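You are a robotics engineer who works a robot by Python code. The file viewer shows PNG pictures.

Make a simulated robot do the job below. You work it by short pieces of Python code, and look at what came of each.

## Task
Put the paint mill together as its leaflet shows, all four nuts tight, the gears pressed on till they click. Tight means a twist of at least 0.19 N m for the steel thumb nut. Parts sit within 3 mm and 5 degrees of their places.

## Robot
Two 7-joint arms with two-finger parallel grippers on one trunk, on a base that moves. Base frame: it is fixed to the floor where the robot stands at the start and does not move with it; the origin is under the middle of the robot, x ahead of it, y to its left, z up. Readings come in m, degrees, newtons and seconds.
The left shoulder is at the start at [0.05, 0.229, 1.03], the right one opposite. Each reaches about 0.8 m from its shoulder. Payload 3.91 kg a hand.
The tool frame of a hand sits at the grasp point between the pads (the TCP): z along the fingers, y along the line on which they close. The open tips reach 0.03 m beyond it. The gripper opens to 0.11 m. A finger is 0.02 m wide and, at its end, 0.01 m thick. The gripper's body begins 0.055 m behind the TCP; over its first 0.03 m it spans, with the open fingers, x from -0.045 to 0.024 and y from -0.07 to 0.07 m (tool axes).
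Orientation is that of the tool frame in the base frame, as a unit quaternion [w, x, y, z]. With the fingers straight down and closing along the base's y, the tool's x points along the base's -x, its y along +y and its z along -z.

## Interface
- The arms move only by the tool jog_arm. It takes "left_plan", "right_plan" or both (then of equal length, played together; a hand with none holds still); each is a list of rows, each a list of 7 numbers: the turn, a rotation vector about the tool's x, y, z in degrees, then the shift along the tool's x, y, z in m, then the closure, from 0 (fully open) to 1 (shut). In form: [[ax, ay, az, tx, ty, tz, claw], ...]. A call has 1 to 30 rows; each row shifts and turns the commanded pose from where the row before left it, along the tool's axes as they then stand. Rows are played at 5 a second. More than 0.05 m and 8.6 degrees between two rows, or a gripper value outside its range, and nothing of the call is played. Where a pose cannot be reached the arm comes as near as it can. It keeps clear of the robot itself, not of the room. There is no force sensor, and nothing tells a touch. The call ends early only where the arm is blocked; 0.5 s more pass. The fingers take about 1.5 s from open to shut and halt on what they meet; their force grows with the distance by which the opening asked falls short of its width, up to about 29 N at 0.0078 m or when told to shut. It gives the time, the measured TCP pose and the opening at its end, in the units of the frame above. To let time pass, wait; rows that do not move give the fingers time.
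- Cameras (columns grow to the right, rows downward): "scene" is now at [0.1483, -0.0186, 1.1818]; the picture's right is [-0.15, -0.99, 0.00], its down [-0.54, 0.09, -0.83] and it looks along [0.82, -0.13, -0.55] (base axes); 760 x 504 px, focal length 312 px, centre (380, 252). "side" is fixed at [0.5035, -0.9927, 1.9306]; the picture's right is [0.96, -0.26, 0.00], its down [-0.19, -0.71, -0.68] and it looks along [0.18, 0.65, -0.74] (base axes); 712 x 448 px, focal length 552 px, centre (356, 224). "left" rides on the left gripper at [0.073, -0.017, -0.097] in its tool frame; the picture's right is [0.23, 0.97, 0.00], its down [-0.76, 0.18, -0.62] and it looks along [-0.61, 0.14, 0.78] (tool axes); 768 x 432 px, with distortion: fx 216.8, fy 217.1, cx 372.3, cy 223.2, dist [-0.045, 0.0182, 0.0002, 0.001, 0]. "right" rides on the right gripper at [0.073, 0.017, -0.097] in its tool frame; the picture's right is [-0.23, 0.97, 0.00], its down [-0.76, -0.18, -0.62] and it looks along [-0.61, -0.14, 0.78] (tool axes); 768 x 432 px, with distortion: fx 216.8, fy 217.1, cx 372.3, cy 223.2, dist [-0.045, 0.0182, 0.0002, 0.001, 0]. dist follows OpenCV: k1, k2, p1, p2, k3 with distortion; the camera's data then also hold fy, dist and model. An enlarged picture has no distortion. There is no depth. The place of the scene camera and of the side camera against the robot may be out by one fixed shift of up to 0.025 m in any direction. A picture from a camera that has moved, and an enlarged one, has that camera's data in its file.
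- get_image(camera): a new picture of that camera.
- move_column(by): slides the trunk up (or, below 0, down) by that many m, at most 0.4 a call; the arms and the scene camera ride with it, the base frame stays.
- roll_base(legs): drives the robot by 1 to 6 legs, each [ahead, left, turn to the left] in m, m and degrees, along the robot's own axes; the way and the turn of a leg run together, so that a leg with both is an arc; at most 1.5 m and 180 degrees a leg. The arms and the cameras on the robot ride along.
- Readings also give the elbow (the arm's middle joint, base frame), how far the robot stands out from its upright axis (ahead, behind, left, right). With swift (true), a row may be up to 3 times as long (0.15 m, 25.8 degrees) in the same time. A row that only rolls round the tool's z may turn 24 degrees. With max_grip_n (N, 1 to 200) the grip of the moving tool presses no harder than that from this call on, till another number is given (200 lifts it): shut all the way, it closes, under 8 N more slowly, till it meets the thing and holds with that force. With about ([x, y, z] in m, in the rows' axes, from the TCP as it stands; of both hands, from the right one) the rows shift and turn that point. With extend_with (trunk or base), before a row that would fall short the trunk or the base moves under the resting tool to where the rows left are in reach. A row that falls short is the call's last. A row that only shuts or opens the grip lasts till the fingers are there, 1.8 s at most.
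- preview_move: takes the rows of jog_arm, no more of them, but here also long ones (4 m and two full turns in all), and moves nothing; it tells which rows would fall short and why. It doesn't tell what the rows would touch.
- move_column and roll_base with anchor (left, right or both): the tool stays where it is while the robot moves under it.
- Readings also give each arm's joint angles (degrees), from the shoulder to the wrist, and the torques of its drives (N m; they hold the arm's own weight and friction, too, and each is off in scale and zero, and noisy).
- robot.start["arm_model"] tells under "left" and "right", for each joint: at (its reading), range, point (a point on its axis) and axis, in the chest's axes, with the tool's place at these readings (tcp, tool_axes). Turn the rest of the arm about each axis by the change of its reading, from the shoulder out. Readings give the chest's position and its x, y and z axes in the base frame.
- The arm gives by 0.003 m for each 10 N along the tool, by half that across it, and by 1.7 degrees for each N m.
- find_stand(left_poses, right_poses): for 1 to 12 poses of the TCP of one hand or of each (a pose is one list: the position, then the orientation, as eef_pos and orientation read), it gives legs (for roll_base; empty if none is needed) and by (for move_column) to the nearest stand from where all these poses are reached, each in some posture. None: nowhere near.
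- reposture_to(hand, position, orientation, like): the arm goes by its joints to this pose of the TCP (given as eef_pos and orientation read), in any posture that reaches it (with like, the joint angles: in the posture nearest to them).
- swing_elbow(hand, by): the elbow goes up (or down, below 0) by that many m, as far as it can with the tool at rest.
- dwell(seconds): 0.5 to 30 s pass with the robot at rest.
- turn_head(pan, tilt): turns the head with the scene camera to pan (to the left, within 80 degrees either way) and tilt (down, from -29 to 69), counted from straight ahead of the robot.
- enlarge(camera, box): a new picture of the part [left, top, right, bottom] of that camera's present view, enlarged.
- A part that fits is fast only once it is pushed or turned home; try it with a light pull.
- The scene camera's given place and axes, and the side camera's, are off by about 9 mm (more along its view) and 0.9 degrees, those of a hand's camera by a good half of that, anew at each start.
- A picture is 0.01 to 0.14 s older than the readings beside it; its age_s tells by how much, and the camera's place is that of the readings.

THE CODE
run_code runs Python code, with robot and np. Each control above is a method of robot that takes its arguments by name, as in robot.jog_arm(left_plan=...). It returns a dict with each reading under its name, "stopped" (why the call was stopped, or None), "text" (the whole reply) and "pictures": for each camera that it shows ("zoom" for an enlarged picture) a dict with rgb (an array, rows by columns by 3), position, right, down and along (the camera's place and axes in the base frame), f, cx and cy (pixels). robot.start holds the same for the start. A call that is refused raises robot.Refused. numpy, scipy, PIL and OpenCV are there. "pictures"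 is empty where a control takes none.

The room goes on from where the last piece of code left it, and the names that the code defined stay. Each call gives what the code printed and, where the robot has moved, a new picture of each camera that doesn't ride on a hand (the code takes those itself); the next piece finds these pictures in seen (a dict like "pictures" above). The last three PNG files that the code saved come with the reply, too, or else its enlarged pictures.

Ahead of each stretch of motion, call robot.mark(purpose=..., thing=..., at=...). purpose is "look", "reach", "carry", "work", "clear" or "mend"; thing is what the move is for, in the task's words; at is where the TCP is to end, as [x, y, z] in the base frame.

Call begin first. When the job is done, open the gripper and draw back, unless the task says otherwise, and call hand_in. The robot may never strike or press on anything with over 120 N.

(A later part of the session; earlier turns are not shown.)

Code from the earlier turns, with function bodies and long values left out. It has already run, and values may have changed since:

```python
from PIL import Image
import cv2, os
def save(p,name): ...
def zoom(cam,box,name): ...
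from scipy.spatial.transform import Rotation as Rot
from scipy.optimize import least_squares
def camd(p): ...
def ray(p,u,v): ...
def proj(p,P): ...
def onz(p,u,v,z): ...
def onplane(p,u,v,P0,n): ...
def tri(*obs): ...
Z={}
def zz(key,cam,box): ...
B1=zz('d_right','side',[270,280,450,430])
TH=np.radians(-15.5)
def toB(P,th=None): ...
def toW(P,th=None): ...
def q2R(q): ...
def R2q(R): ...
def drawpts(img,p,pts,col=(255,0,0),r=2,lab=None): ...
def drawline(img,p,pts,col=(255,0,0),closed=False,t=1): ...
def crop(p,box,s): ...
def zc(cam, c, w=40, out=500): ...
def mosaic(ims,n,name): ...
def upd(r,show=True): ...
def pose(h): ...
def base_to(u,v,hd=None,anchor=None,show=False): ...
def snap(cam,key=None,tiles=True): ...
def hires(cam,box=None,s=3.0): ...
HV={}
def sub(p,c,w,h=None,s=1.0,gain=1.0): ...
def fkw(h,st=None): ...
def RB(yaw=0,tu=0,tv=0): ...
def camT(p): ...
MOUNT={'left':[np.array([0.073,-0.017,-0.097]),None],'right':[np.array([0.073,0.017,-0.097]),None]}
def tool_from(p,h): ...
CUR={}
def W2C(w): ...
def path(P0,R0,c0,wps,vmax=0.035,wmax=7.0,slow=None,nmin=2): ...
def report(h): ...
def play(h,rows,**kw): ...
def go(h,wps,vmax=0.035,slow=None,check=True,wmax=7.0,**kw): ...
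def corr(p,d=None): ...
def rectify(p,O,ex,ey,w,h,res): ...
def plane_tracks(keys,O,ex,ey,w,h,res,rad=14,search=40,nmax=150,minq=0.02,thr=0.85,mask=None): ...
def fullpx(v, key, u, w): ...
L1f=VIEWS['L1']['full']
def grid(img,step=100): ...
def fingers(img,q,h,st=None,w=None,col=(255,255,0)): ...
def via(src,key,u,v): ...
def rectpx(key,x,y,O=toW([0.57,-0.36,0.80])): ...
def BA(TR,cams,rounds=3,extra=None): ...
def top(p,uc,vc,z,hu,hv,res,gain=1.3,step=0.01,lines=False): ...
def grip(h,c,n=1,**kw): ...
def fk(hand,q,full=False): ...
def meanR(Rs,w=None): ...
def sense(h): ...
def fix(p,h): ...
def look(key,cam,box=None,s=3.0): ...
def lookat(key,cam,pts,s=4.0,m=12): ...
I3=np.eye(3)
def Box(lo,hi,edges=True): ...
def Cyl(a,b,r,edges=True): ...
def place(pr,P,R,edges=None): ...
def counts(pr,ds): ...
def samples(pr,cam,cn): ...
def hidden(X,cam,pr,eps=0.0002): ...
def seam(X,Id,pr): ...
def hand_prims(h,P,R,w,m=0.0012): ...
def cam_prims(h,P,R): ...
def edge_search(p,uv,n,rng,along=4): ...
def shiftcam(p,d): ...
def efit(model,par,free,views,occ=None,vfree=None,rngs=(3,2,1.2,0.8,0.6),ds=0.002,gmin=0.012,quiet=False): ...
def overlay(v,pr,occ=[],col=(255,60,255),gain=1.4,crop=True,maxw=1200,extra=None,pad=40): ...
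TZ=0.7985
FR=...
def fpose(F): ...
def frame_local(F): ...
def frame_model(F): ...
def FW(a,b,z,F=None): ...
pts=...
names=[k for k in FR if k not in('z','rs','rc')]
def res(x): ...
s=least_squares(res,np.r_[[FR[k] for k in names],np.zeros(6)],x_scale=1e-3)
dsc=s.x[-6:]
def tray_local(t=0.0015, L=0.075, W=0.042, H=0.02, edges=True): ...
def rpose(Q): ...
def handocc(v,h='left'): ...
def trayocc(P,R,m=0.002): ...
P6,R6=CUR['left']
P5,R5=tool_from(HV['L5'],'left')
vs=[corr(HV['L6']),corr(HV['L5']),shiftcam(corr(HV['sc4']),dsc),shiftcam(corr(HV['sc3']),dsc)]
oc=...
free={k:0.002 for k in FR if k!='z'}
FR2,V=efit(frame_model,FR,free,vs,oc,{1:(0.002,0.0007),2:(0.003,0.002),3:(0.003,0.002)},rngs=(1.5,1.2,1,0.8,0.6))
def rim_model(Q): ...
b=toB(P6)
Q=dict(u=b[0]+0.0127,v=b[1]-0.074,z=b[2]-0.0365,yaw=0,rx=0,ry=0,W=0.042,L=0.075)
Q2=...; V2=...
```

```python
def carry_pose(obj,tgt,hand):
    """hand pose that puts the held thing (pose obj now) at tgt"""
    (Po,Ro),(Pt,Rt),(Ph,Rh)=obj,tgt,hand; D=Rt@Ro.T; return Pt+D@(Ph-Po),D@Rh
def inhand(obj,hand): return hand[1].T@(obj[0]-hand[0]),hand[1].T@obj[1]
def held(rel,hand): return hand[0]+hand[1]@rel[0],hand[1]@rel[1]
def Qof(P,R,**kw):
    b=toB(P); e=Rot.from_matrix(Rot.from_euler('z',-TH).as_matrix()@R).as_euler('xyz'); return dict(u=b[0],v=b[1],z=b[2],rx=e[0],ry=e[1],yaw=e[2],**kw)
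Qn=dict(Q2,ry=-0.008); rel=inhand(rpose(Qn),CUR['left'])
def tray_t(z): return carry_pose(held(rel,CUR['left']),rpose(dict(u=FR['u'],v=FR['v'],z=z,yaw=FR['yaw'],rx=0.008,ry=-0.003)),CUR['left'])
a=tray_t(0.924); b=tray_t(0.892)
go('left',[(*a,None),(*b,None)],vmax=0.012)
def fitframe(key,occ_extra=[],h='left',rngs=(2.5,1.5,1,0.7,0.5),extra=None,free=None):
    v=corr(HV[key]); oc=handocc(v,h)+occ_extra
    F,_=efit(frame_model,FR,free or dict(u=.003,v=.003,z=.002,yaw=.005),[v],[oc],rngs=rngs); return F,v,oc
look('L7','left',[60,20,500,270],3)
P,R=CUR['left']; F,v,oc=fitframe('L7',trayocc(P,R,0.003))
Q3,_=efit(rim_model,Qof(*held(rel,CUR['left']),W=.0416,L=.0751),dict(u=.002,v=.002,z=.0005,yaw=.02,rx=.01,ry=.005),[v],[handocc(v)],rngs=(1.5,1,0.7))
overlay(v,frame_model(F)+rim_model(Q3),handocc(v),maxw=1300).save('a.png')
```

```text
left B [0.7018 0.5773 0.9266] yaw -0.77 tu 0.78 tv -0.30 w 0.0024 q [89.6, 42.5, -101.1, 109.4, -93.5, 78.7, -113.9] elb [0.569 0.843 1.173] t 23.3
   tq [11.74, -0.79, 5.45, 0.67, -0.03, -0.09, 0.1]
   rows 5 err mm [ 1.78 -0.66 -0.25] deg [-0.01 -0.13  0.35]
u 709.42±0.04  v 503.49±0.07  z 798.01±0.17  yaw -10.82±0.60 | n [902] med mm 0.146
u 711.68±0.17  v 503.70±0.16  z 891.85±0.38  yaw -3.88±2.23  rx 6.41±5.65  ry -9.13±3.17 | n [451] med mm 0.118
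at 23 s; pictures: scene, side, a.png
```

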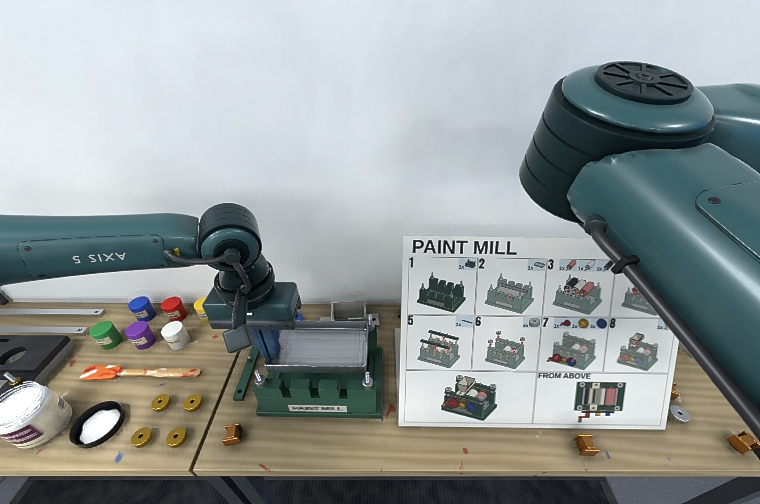

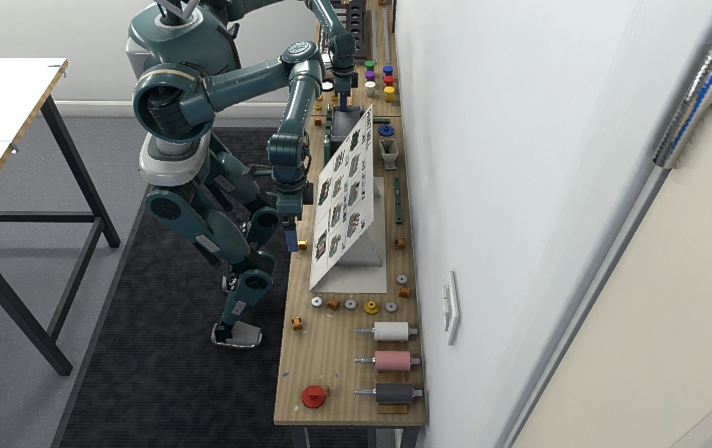

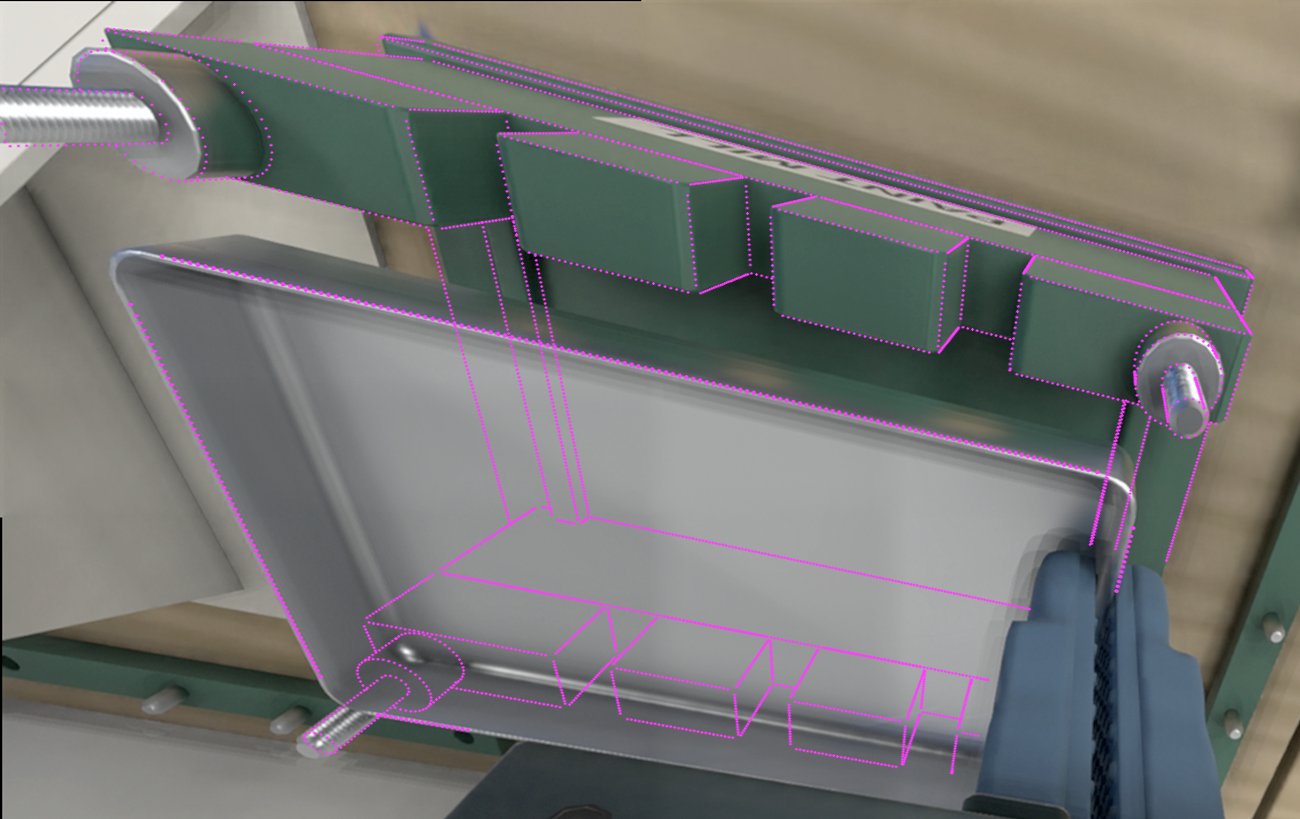

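```python
rel=inhand(rpose(Q3),CUR['left'])
def tray_t(z): return carry_pose(held(rel,CUR['left']),rpose(dict(u=FR['u'],v=FR['v'],z=z,yaw=-0.0115,rx=0.005,ry=-0.008)),CUR['left'])
a=tray_t(0.889); b=tray_t(0.832)
go('left',[(*a,None,0.002),(*b,None)],vmax=0.012)
look('L8','left',[60,20,500,270],3)
P,R=CUR['left']; F,v,oc=fitframe('L8',[])
Q3,_=efit(rim_model,Qof(*held(rel,CUR['left']),W=.0416,L=.0751),dict(u=.002,v=.002,z=.0005,yaw=.02,rx=.01,ry=.005),[v],[handocc(v)+frame_model(F)],rngs=(1.5,1,0.7))
overlay(v,frame_model(F)+rim_model(Q3),handocc(v),maxw=1000).save('a.png')
```

```text
left B [0.7    0.5775 0.8672] yaw -1.38 tu 1.12 tv -0.33 w 0.0024 q [84.5, 41.0, -105.7, 106.5, -99.1, 71.8, -114.4] elb [0.573 0.836 1.148] t 25.3
   tq [11.95, -0.55, 5.62, 1.44, 0.06, -0.06, 0.01]
   rows 8 err mm [-0.33  0.16  0.52] deg [-0.27  0.02 -0.16]
u 709.12±0.06  v 503.47±0.08  z 799.33±0.17  yaw -10.98±0.70 | n [673] med mm 0.182
u 709.66±0.22  v 503.39±0.19  z 832.81±0.39  yaw -17.74±2.89  rx 1.08±6.02  ry -9.48±3.22 | n [185] med mm 0.141
at 25 s; pictures: scene, side, a.png
```

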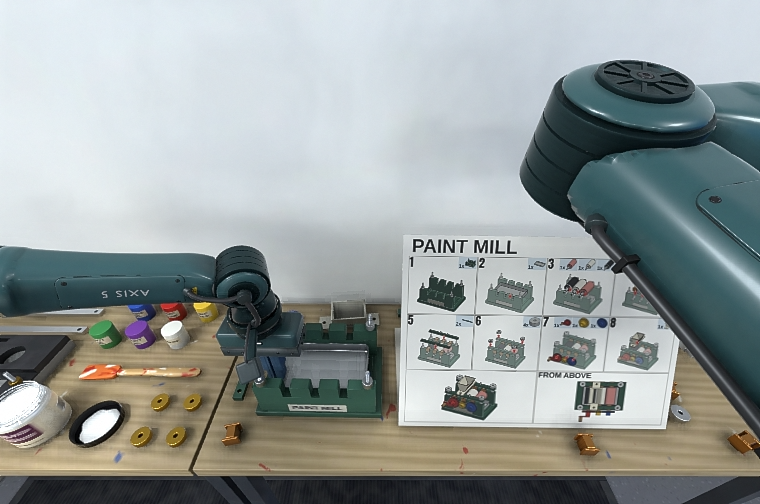

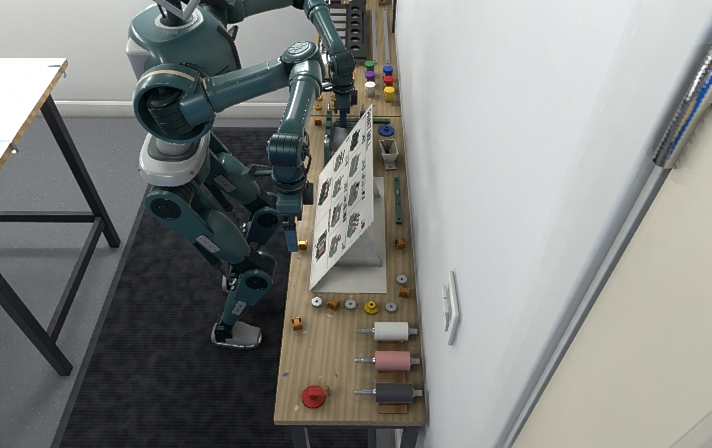

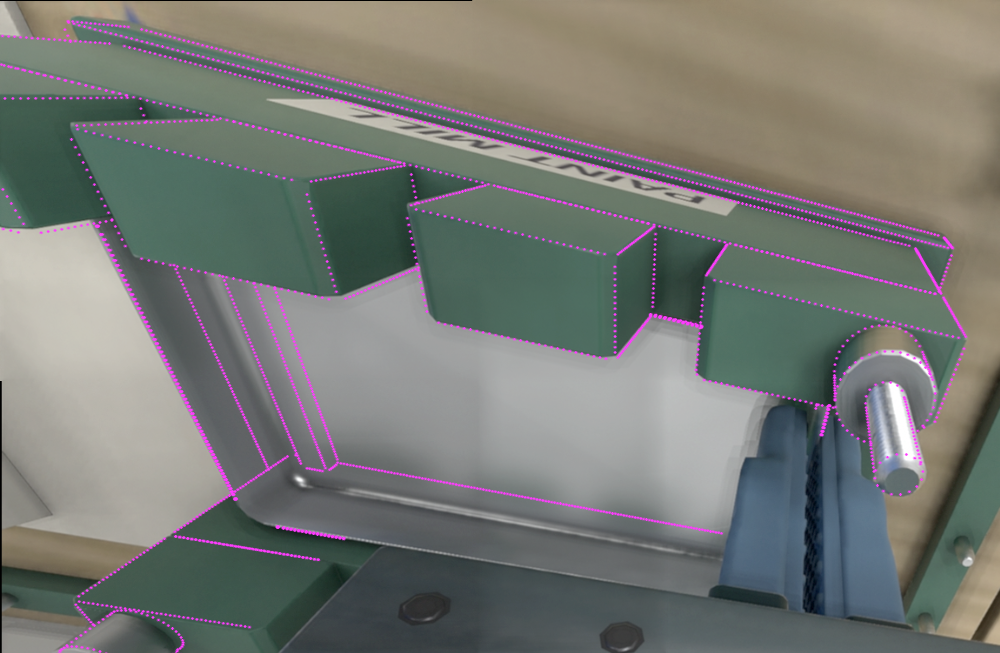

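```python
P,R=CUR['left']
go('left',[(P+toW([-0.0002,0,-0.0143]),Rot.from_euler('z',0.2,degrees=True).as_matrix()@R,None)],vmax=0.005)
robot.mark(purpose='clear',thing='tray',at=toW([0.62,0.53,1.0]).tolist())
grip('left',W2C(0.009))
P,R=CUR['left']
go('left',[(P+[0,0,0.04],R,None,0.02),(toW([0.69,0.577,0.965]),RB(),W2C(0.03)),(toW([0.62,0.54,1.02]),RB(),W2C(0.06))])
look('L9','left',[150,90,560,290],4)
p=lookat('sc5','scene',[toW([u,v,z]) for u in(0.63,0.9) for v in(0.38,0.66) for z in(0.8,0.93)],6,m=2)
F,v,oc=fitframe('L9',[])
Qt=dict(u=F['u'],v=F['v'],z=F['z']+F['zp'],yaw=F['yaw'],rx=0,ry=0,W=.0416,L=.0751)
Q3,_=efit(rim_model,Qt,dict(u=.002,v=.002,z=.002,yaw=.02,rx=.02),[v,corr(p)],[oc+frame_model(F),oc+frame_model(F)],{1:(0.002,0.001)},rngs=(2,1.5,1,0.7))
overlay(v,frame_model(F)+rim_model(Q3),oc,maxw=1000).save('a.png'); save(p,'b.png')
```

```text
left B [0.6999 0.5777 0.8526] yaw -1.43 tu 0.98 tv -0.34 w 0.0024 q [82.9, 40.4, -106.3, 105.4, -100.5, 70.6, -114.4] elb [0.574 0.833 1.14 ] t 26.4
   tq [11.28, -0.59, 5.26, 1.01, -0.03, -0.08, -0.01]
   rows 4 err mm [ 0.09  0.19 -0.31] deg [ 0.14 -0.03 -0.26]
left B [0.7003 0.5777 0.8528] yaw -1.39 tu 0.99 tv -0.25 w 0.0084 q [83.0, 40.4, -106.3, 105.4, -100.5, 70.6, -114.3] elb [0.577 0.831 1.142] t 26.9
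   tq [11.62, 0.07, 5.19, 1.35, 0.2, -0.03, 0.02]
left B [0.6201 0.5401 1.0203] yaw 0.11 tu 0.08 tv 0.03 w 0.0605 q [100.2, 41.1, -94.3, 126.2, -82.4, 87.3, -95.6] elb [0.571 0.837 1.222] t 29.6
   tq [9.73, -0.7, 4.77, -0.96, 0.16, 0.07, 0.0]
   rows 8 err mm [0.08 0.12 0.26] deg [-0.09 -0.01  0.11]
u 710.25±0.07  v 504.17±0.04  z 797.34±0.16  yaw -11.10±0.61 | n [1474] med mm 0.197
u 710.88±0.19  v 504.25±0.06  z 815.81±0.23  yaw -23.30±2.86  rx -5.86±4.60 | n [398, 396] med mm 0.109
  view 1 [0.06 0.   0.04] [-1.05  0.07  1.6 ]
at 30 s; pictures: scene, side, a.png, b.png
```

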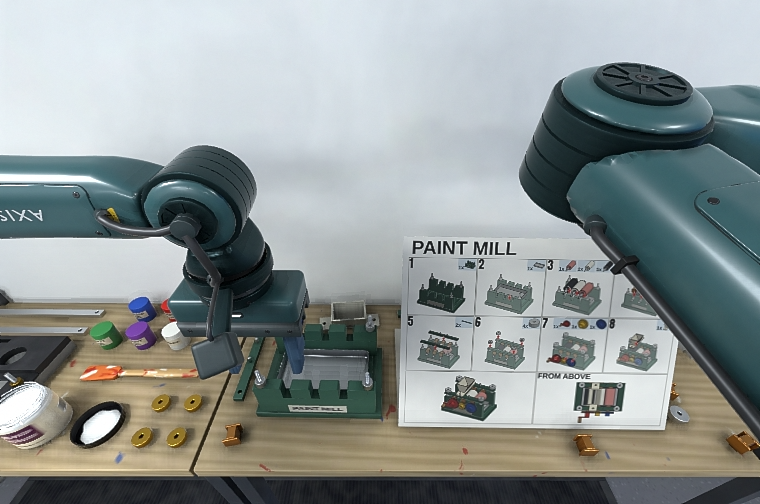

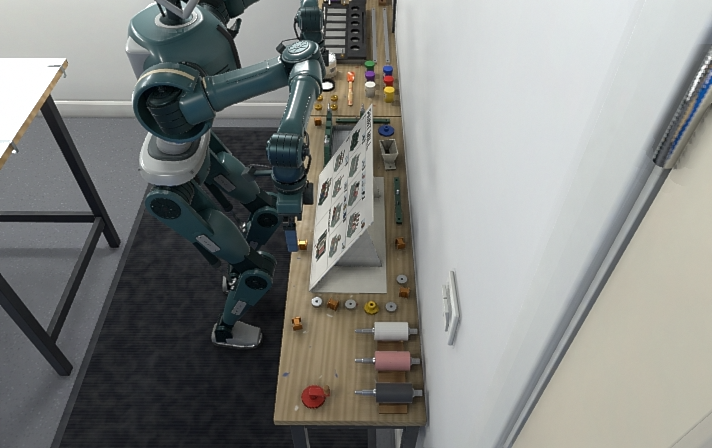

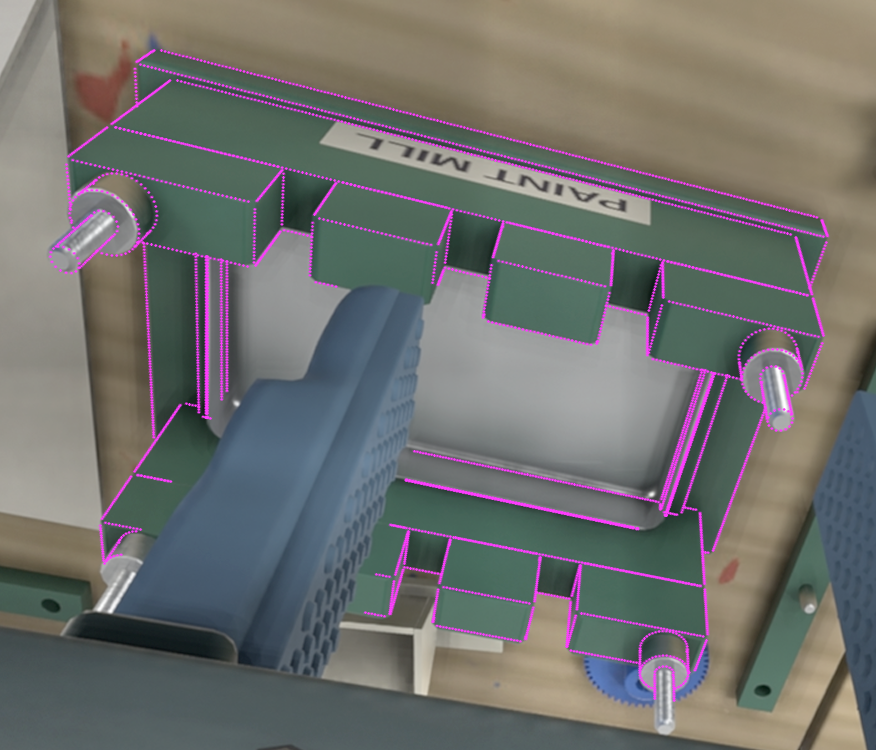

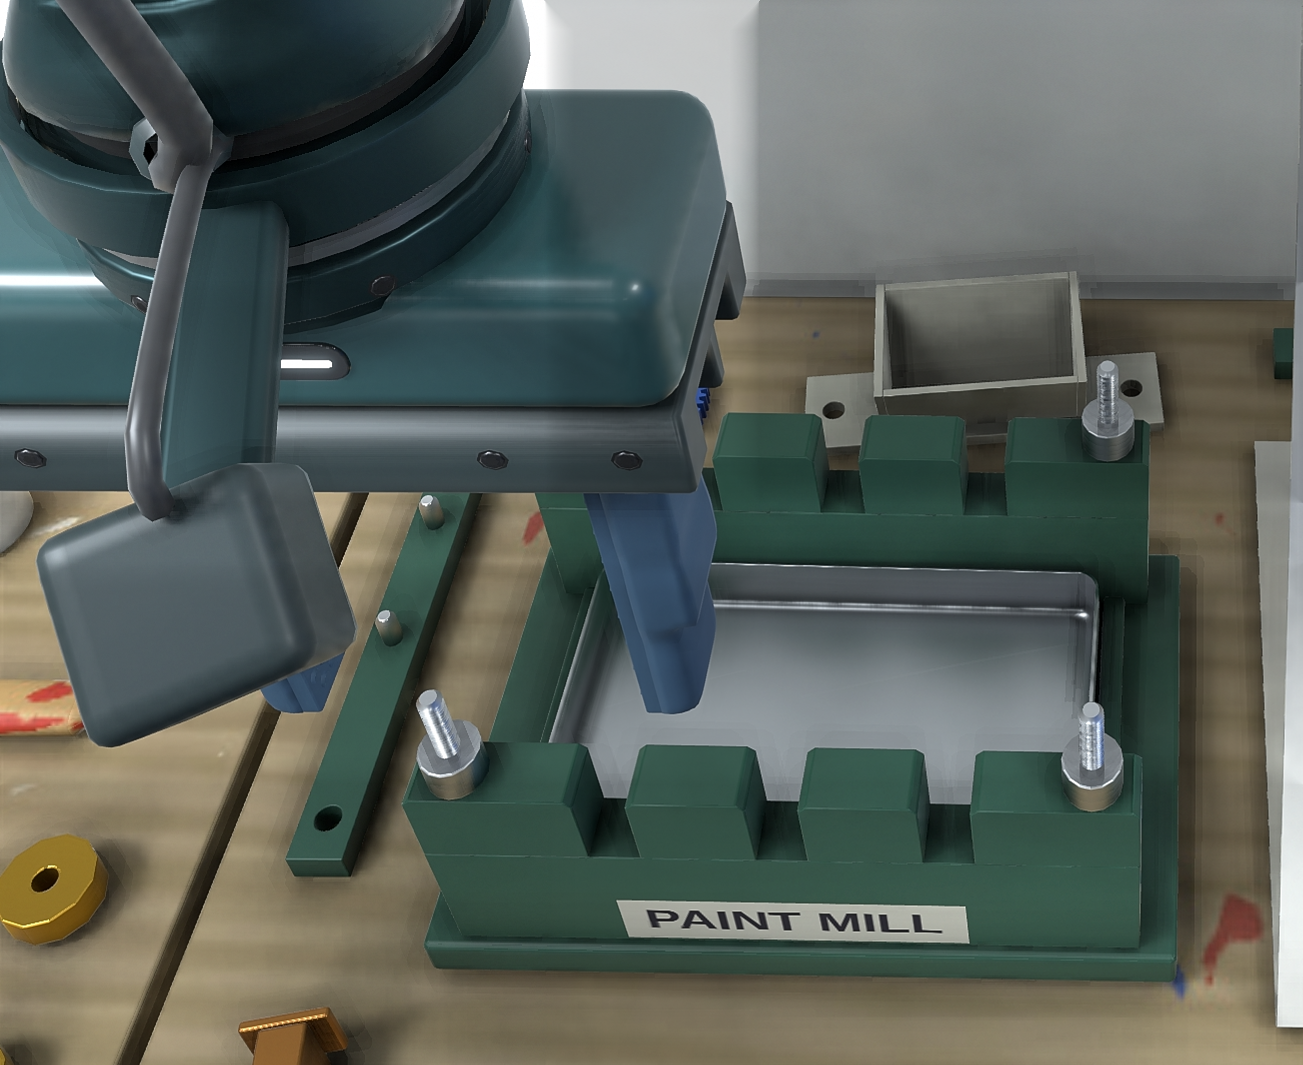

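```python
mosaic([top('side',0.82,-0.24,0.826,0.085,0.12,0.00022,lines=True)],1,'a.png')
for n,(a1,a2,a3) in dict(white=((585,586),(504,267),(343,152)),pink=((372,548),(417,250),(342,241)),black=((139,505),(325,230),(342,336))).items():
    X,e=tri((corr(HV['L2']),*a1),(corr(dict(L1f,cam='left')),a2[0]/2,a2[1]/2),(corr(dict(B1,cam='side')),*a3)); print(n,toB(X),e)
```

```text
white [ 0.7481 -0.1658  0.8256] [0.0009 0.0008 0.0003]
pink [ 0.7488 -0.2409  0.8258] [0.0005 0.0012 0.0008]
black [ 0.749  -0.3154  0.8261] [0.0005 0.0007 0.0003]
at 30 s; pictures: a.png
```

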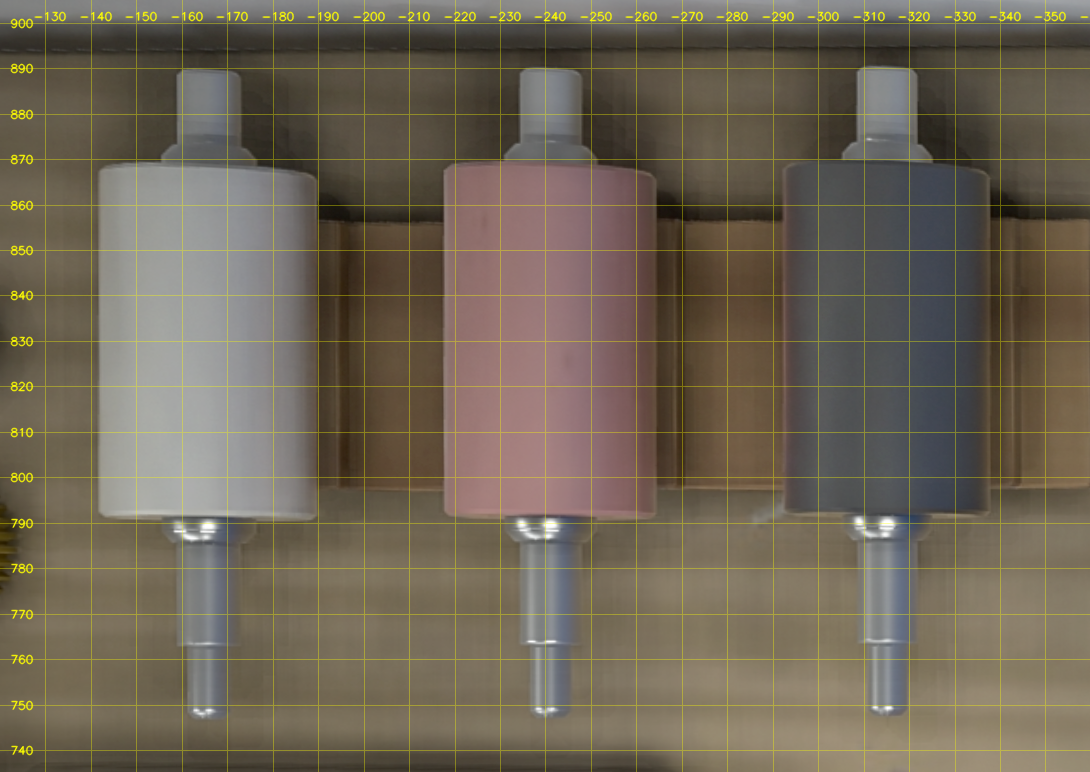

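```python
RO=dict(Rr=0.0205,Lb=0.038,rs=0.009,Ls=0.0415,rj=0.006,Lj=0.0665,Lr=0.060,rt=0.004,Lt=0.0825)
def roller_local(G=None):
    G=G or RO
    return [Cyl([-G['Lb'],0,0],[G['Lb'],0,0],G['Rr']),Cyl([-G['Ls'],0,0],[G['Ls'],0,0],G['rs'],False),Cyl([-G['Lj'],0,0],[G['Lr'],0,0],G['rj']),Cyl([-G['Lt'],0,0],[-G['Lj'],0,0],G['rt'])]
def roller_model(Q): return place(roller_local({**RO,**Q}),*rpose(Q))
ROL={}
for n,v0 in(('pink',-0.2405),('white',-0.1655),('black',-0.3152)):
    vs=[corr(HV[k]) for k in('L1','L2','side','sc2')]
    Q=dict(u=0.830,v=v0,z=0.826,yaw=0,ry=0,**RO); fr=dict(u=.002,v=.002,z=.002,yaw=.02)
    if n=='pink': fr.update({k:0.001 for k in('Rr','Lb','rj','Lj','Lr','rt','Lt')})
    Q,V=efit(roller_model,Q,fr,vs,[handocc(vs[0]),handocc(vs[1]),[],[]],{2:(0.001,0.001),3:(0.001,0.001)},rngs=(2,1.5,1,0.8),quiet=n!='pink'); ROL[n]=Q
    if n=='pink': RO.update({k:Q[k] for k in RO})
    print(n,[round(Q[k],4) for k in('u','v','z','yaw')])
robot.mark(purpose='reach',thing='pink roller',at=toW([0.829,-0.2405,0.847]).tolist())
base_to(0.28,-0.30); sense('left'); report('left')
Q=ROL['pink']; Rg=RB(yaw=np.degrees(Q['yaw']))
go('left',[(toW([0.80,Q['v'],0.935]),Rg,W2C(0.058)),(toW([Q['u']-0.001,Q['v'],0.875]),Rg,None,0.025),(toW([Q['u']-0.001,Q['v'],Q['z']+0.021]),Rg,None)],slow=0.014)
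look('L10','left',[250,70,490,270],4); v=corr(HV['L10'])
Qg,_=efit(roller_model,Q,dict(u=.003,v=.003,z=.002,yaw=.02),[v],[handocc(v)])
overlay(v,roller_model(Qg),handocc(v),maxw=900).save('a.png')
```

```text
u 828.89±0.36  v -240.94±0.35  z 825.58±0.54  yaw 1.51±1.36  Rr 20.57±0.05  Lb 37.33±0.11  rj 5.97±0.10  Lj 66.13±0.17  Lr 59.86±0.34  rt 3.86±0.11  Lt 81.11±0.21 | n [225, 120, 243, 246] med mm 0.124
  view 2 [0.   0.01 0.02] [-0.22  0.11 -0.25]
  view 3 [-0.   -0.   -0.01] [-0.39  0.03  0.21]
pink [0.8289, -0.2409, 0.8256, 0.0015]
white [0.8291, -0.1661, 0.8255, 0.0018]
black [0.8283, -0.3136, 0.8268, 0.0013]
base [ 0.2777 -0.315 ] -16.1 t 36.3
left B [ 0.6157 -0.1932  1.0217] yaw -0.88 tu 0.22 tv -0.01 w 0.0605 q [100.2, 41.1, -94.2, 126.3, -82.3, 87.3, -95.5] elb [0.573 0.104 1.221] t 36.3
   tq [10.06, -1.01, 5.41, -0.13, 0.02, 0.01, 0.0]
left B [ 0.8291 -0.2399  0.8455] yaw 0.13 tu -0.02 tv 0.01 w 0.0583 q [79.3, 13.3, -100.1, 61.1, -93.2, 74.0, -130.0] elb [ 0.63  -0.034  1.118] t 39.2
   tq [15.02, -1.38, 4.86, 0.01, 0.17, -0.05, -0.05]
   rows 12 err mm [ 1.23  1.02 -1.04] deg [ 0.01 -0.02  0.04]
u 826.02±0.14  v -241.44±0.09  z 824.83±0.36  yaw 3.31±2.64 | n [180] med mm 0.038
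at 39 s; pictures: scene, side, a.png
```

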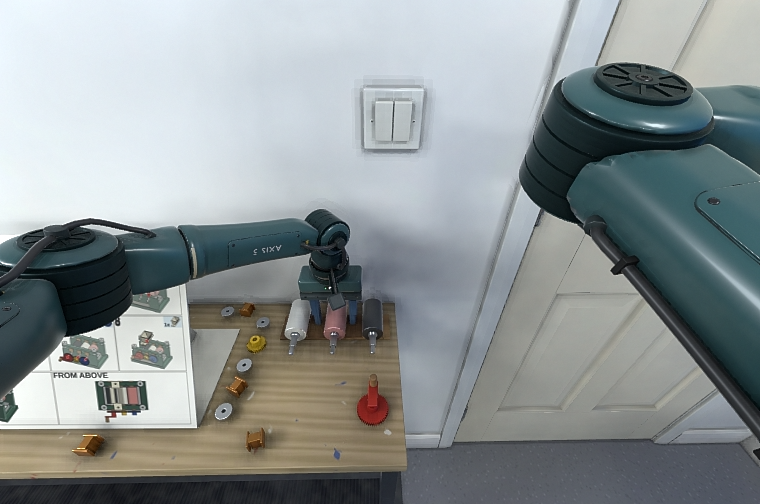

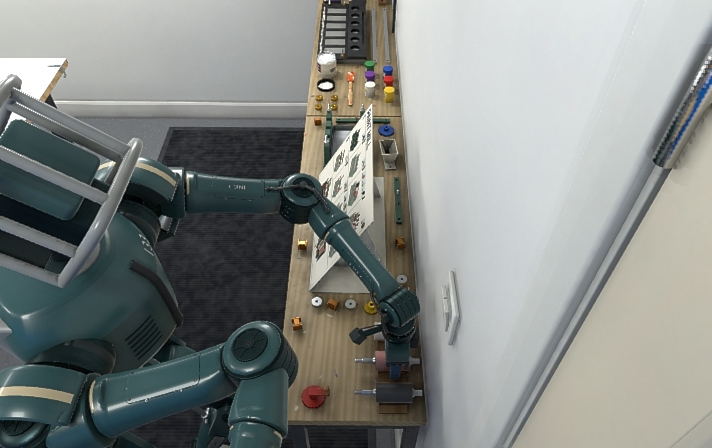

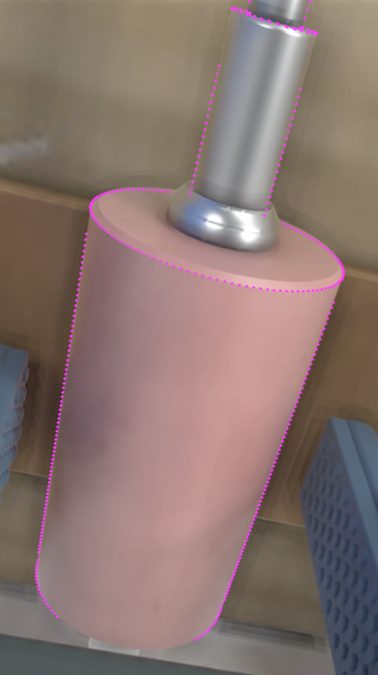

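```python
p=lookat('sc6','scene',[toW([u,v,z]) for u in(0.59,0.9) for v in(-0.34,0.12) for z in(0.8,0.83)],6,m=2); save(p,'b.png')
P,R=CUR['left']; d=R.T@toW([-0.003,-0.0012,0])
play('left',[[0,0,0,*map(float,d),W2C(0.05)],[0,0,0,0,0,0,1.0]])
robot.mark(purpose='carry',thing='pink roller',at=toW([0.7095,0.4616,0.886]).tolist())
P,R=CUR['left']
go('left',[(P+toW([-0.003,0,0.04]),R,None,0.018),(toW([0.74,-0.235,0.95]),RB(),None),(toW([0.625,-0.20,1.01]),RB(),None)])
look('L11','left',[250,40,490,270],4); v=corr(HV['L11'])
P,R=CUR['left']; Qg,_=efit(roller_model,Qof(P+R@np.array([0,0,0.0207]),R@np.diag([-1.,1,-1])),dict(u=.003,v=.001,z=.002,yaw=.01,ry=.03,Lb=.0005,Lj=.0005,Lt=.001) and dict(u=.003,v=.001,z=.002,yaw=.01,ry=.03),[v],[handocc(v)])
rel=inhand(rpose(Qg),CUR['left']); print(rel)
overlay(v,roller_model(Qg),handocc(v),maxw=900).save('a.png')
```

```text
left B [ 0.8263 -0.2412  0.8461] yaw 0.17 tu -0.11 tv 0.05 w 0.0405 q [79.4, 13.6, -100.2, 62.2, -93.5, 74.0, -129.1] elb [ 0.628 -0.034  1.117] t 40.6
   tq [15.08, -1.25, 4.87, 0.91, 0.28, 0.15, -0.1]
left B [ 0.623  -0.1998  1.0121] yaw 0.15 tu -0.11 tv 0.00 w 0.0405 q [98.6, 39.4, -94.4, 124.5, -83.9, 87.2, -94.4] elb [0.58  0.096 1.211] t 43.3
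   tq [11.07, -1.31, 5.52, -0.61, 0.25, 0.1, -0.04]
   rows 11 err mm [-1.95  0.21  2.07] deg [ 0.1  -0.03  0.15]
u 623.15±0.16  v -199.64±0.14  z 990.62±0.51  yaw 2.72±2.98  ry -27.38±8.26 | n [159] med mm 0.21
(array([-0.0001,  0.0001,  0.0214]), array([[-0.9996,  0.0002,  0.0273],
       [ 0.0002,  1.    , -0.    ],
       [-0.0273,  0.    , -0.9996]]))
at 43 s; pictures: scene, side, b.png, a.png
```

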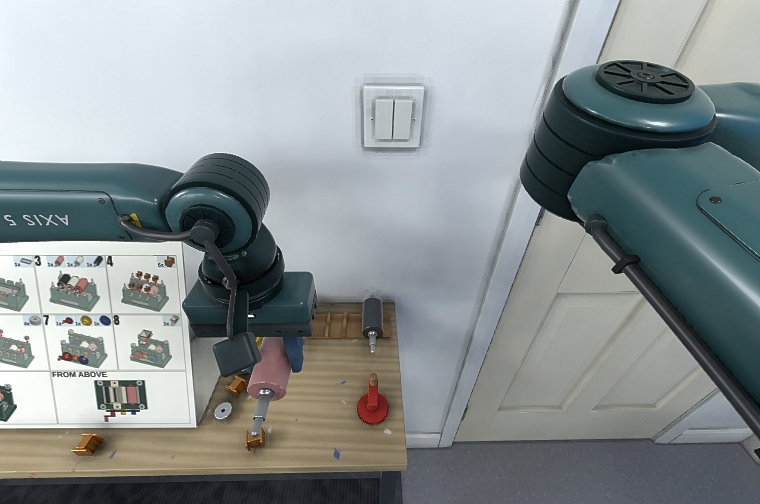

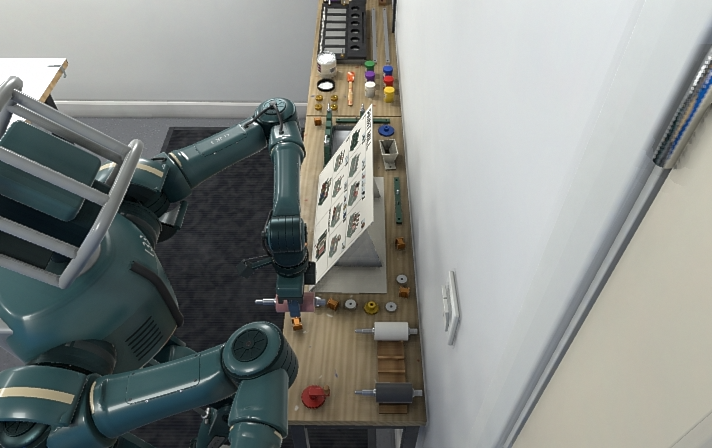

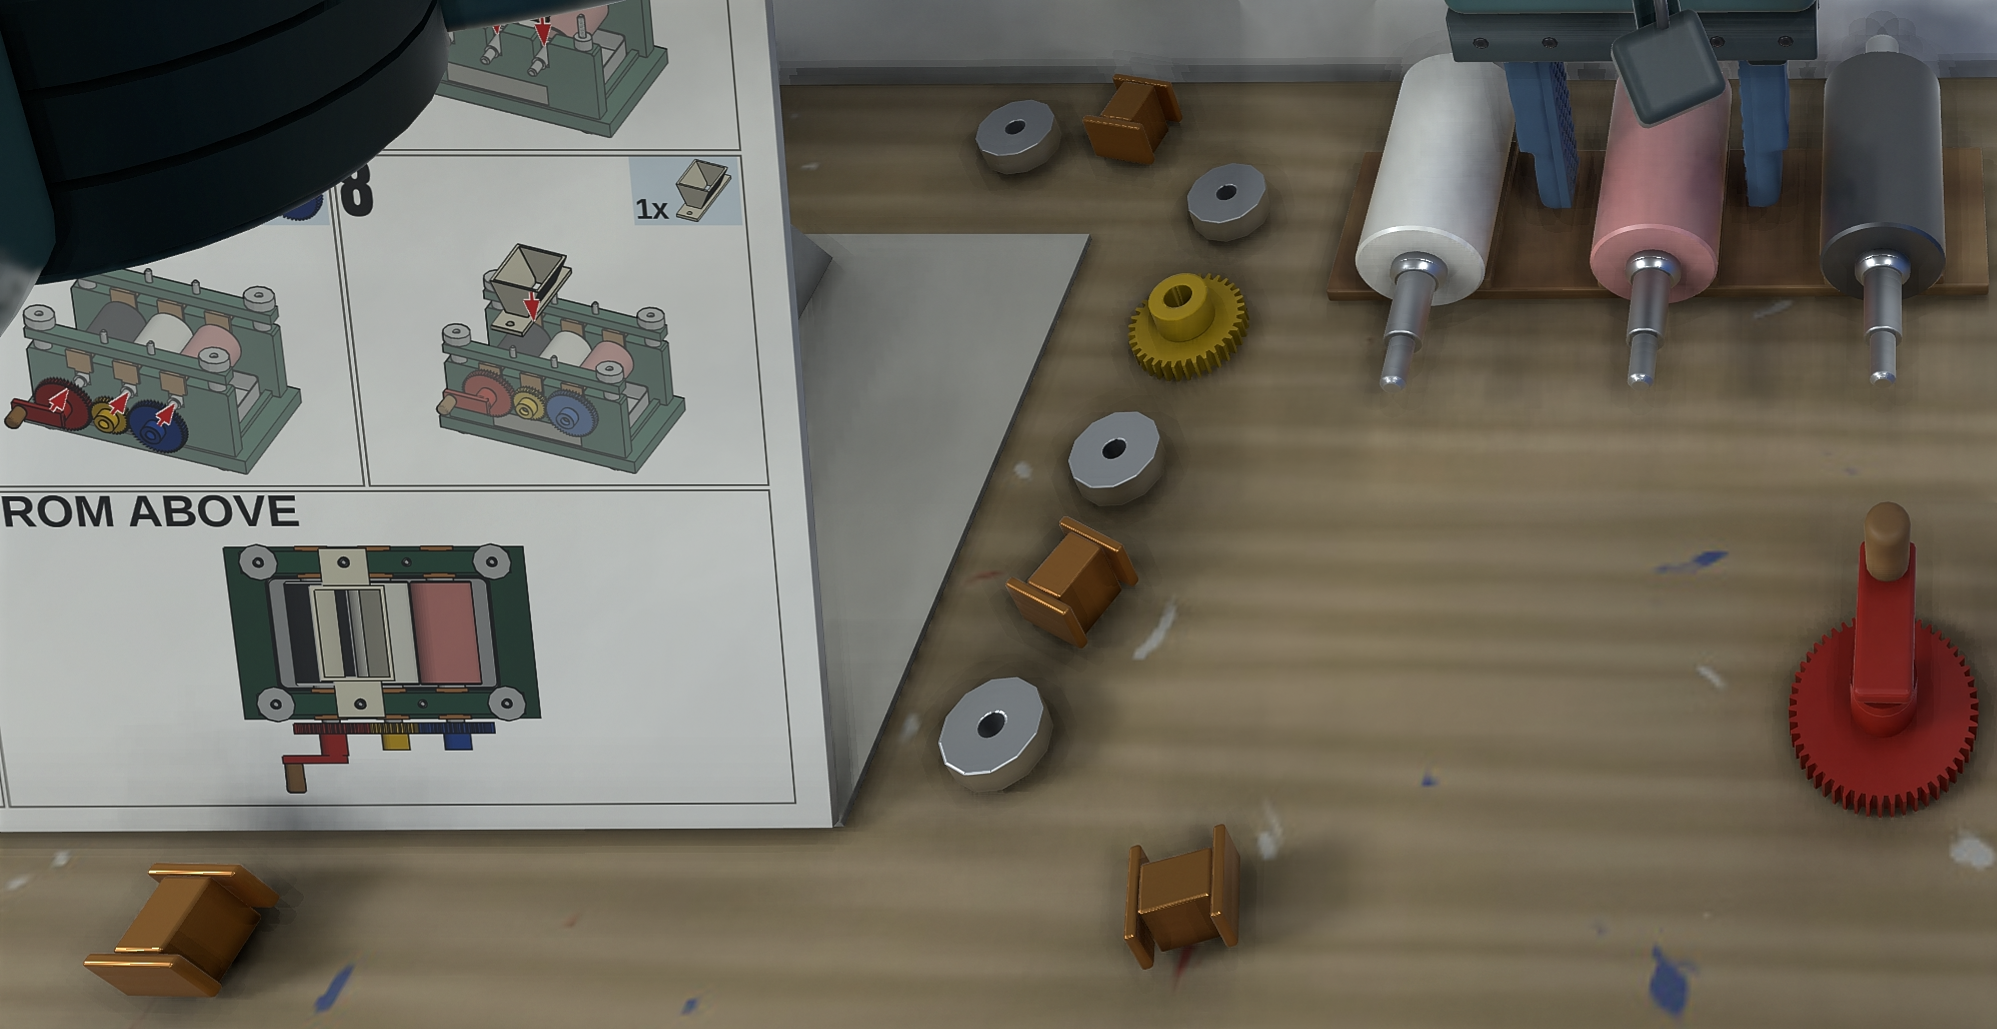

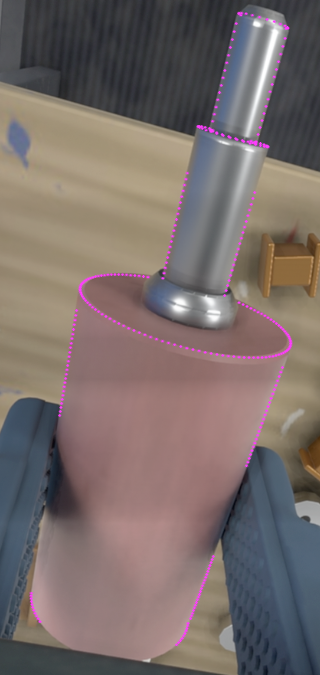

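```python
base_to(0.28,0.42); sense('left')
def slot_pose(i,dz,F=None):
    F=F or FR; P,R=fpose(F); return P+R@np.array([0,i*F['p'],F['zb']+0.006+dz]),R
def roll_t(i,dz,tilt=0,F=None):
    P,R=slot_pose(i,dz,F); return carry_pose(held(rel,CUR['left']),(P,R@Rot.from_euler('x',-tilt,degrees=True).as_matrix()),CUR['left'])
rel=(rel[0],meanR([rel[1],np.diag([-1.,1,-1])]))
a=roll_t(-1,0.095); b=roll_t(-1,0.040)
go('left',[(a[0]+toW([-0.02,0.01,0]),a[1],None),(*b,None,0.022)])
def fit_held_roller(key,skey=None,h='left'):
    v=corr(HV[key]); hp=CUR[h]; Q0=Qof(*held(rel,hp)); ro=place(place([Cyl([-.04,0,0],[.04,0,0],.022),Cyl([-.085,0,0],[.062,0,0],.0075)],*rel),*hp,False)
    F,_=efit(frame_model,FR,dict(u=.003,v=.003,z=.002,yaw=.005),[v],[handocc(v)+ro+PLACED()],rngs=(2.5,1.5,1,0.7,0.5))
    vs=[v]; oc=[handocc(v)+frame_model(F)]
    if skey:
        s=corr(HV[skey]); o2=handocc(v)+cam_prims(h,*hp)
        _,V=efit(frame_model,F,{},[s],[o2+ro+PLACED()],{0:(0.001,0.002)},rngs=(2.5,1.5,1,0.7),quiet=True); vs.append(V[0]); oc.append(o2+frame_model(F))
    Q,_=efit(roller_model,Q0,dict(u=.003,v=.002,z=.002,yaw=.02,ry=.03),vs,oc,rngs=(2,1.5,1,0.7,0.5))
    P,R=fpose(F); Pq,Rq=rpose(Q); print('roller in frame mm',(R.T@(Pq-P)*1000).round(2),'axis',(R.T@Rq[:,0]).round(4))
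    mosaic([overlay(a,frame_model(F)+roller_model(Q),o,maxw=800) for a,o in zip(vs,[handocc(v),handocc(v)+cam_prims(h,*hp)])],2,'a.png')
    return F,Q
DONE=[]
def PLACED(F=None): return place(DONE,*fpose(F or FR),False)
def framepts(): return [FW(a,b,z) for a in(-0.07,0.07) for b in(-0.10,0.10) for z in(0.0,0.125)]
look('L12','left',[200,20,620,280],3.5); lookat('sc7','scene',framepts(),6,m=2)
F,Q=fit_held_roller('L12','sc7')
```

```text
base [0.2816 0.4116] -16.2 t 49.9
left B [0.7081 0.4615 0.9252] yaw -0.82 tu -0.13 tv -0.73 w 0.0405 q [88.4, 24.4, -99.3, 100.6, -92.6, 80.7, -103.7] elb [0.625 0.745 1.165] t 51.8
   tq [13.59, -0.82, 6.27, 0.5, 0.01, 0.05, 0.05]
   rows 7 err mm [-1.12  0.01 -1.67] deg [ 0.1  -0.09 -0.12]
u 709.19±0.04  v 503.16±0.06  z 799.37±0.13  yaw -12.95±0.55 | n [1129] med mm 0.172
u 707.95±0.14  v 461.60±0.12  z 904.67±0.37  yaw -12.27±2.36  ry 11.93±5.59 | n [158, 150] med mm 0.109
roller in frame mm [ -0.7  -41.57 105.29] axis [ 0.9999  0.0007 -0.0119]
at 52 s; pictures: scene, side, a.png
```

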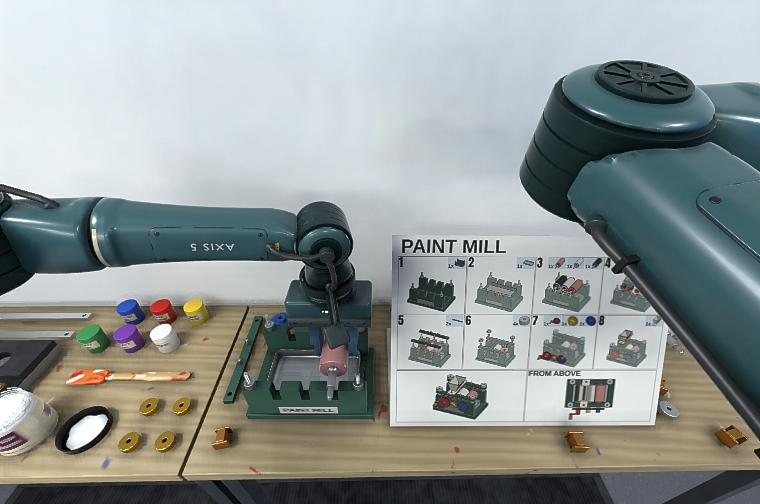

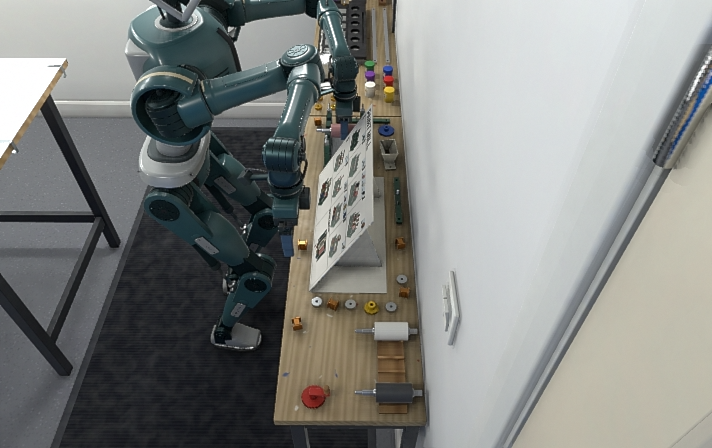

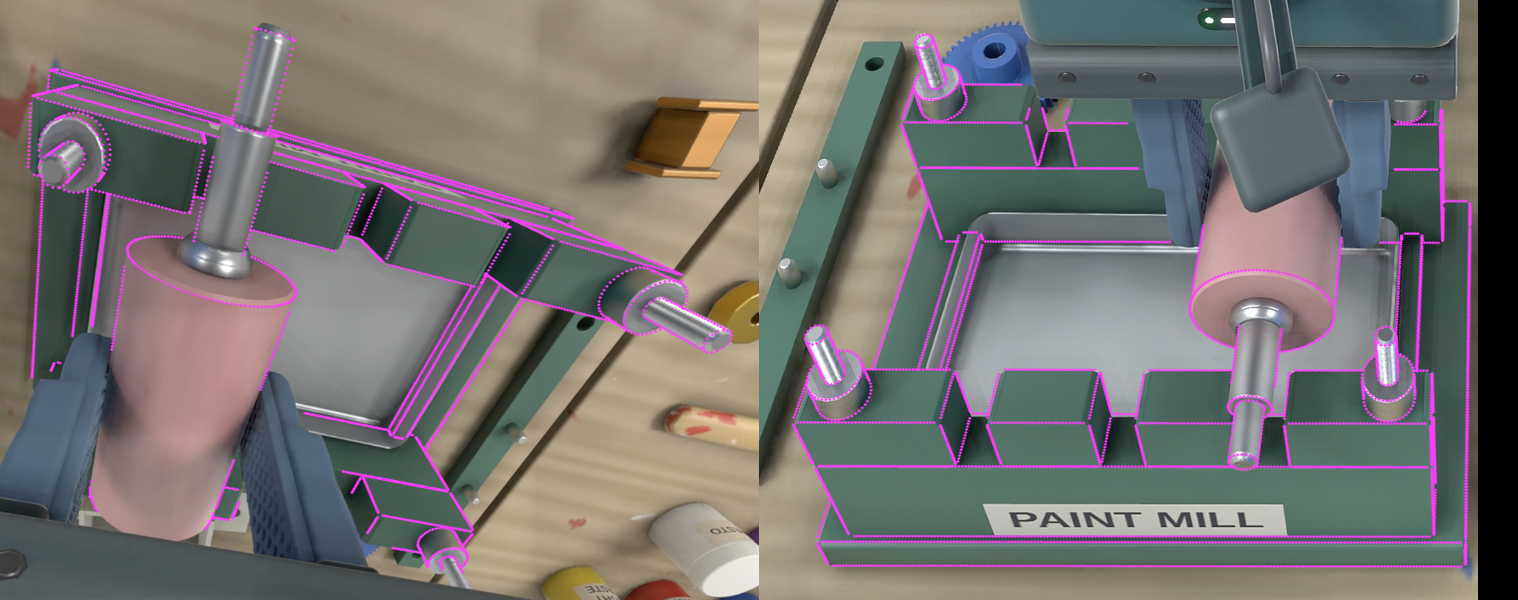

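```python
rel=inhand(rpose(Q),CUR['left'])
a=roll_t(-1,0.026,F=F); b=roll_t(-1,0.0003,F=F)
go('left',[(*a,None,0.007),(*b,None,0.007)])
look('L13','left',[200,20,620,280],3.5); lookat('sc8','scene',framepts(),6,m=2)
F,Q=fit_held_roller('L13','sc8')
```

```text
left B [0.7094 0.4611 0.8889] yaw -0.73 tu 0.33 tv -0.21 w 0.0405 q [84.8, 23.9, -101.5, 99.0, -96.7, 77.1, -103.8] elb [0.626 0.742 1.145] t 53.5
   tq [13.48, -1.09, 6.3, 0.4, -0.11, -0.02, -0.02]
   rows 7 err mm [ 0.88 -0.04  1.8 ] deg [-0.28  0.25  0.14]
u 709.22±0.04  v 503.04±0.06  z 797.66±0.12  yaw -11.08±0.56 | n [920] med mm 0.123
u 709.46±0.15  v 460.98±0.13  z 867.82±0.45  yaw -9.39±2.49  ry -28.55±6.89 | n [131, 108] med mm 0.121
roller in frame mm [  0.71 -42.05  70.16] axis [0.9996 0.0017 0.0285]
at 53 s; pictures: scene, side, a.png
```

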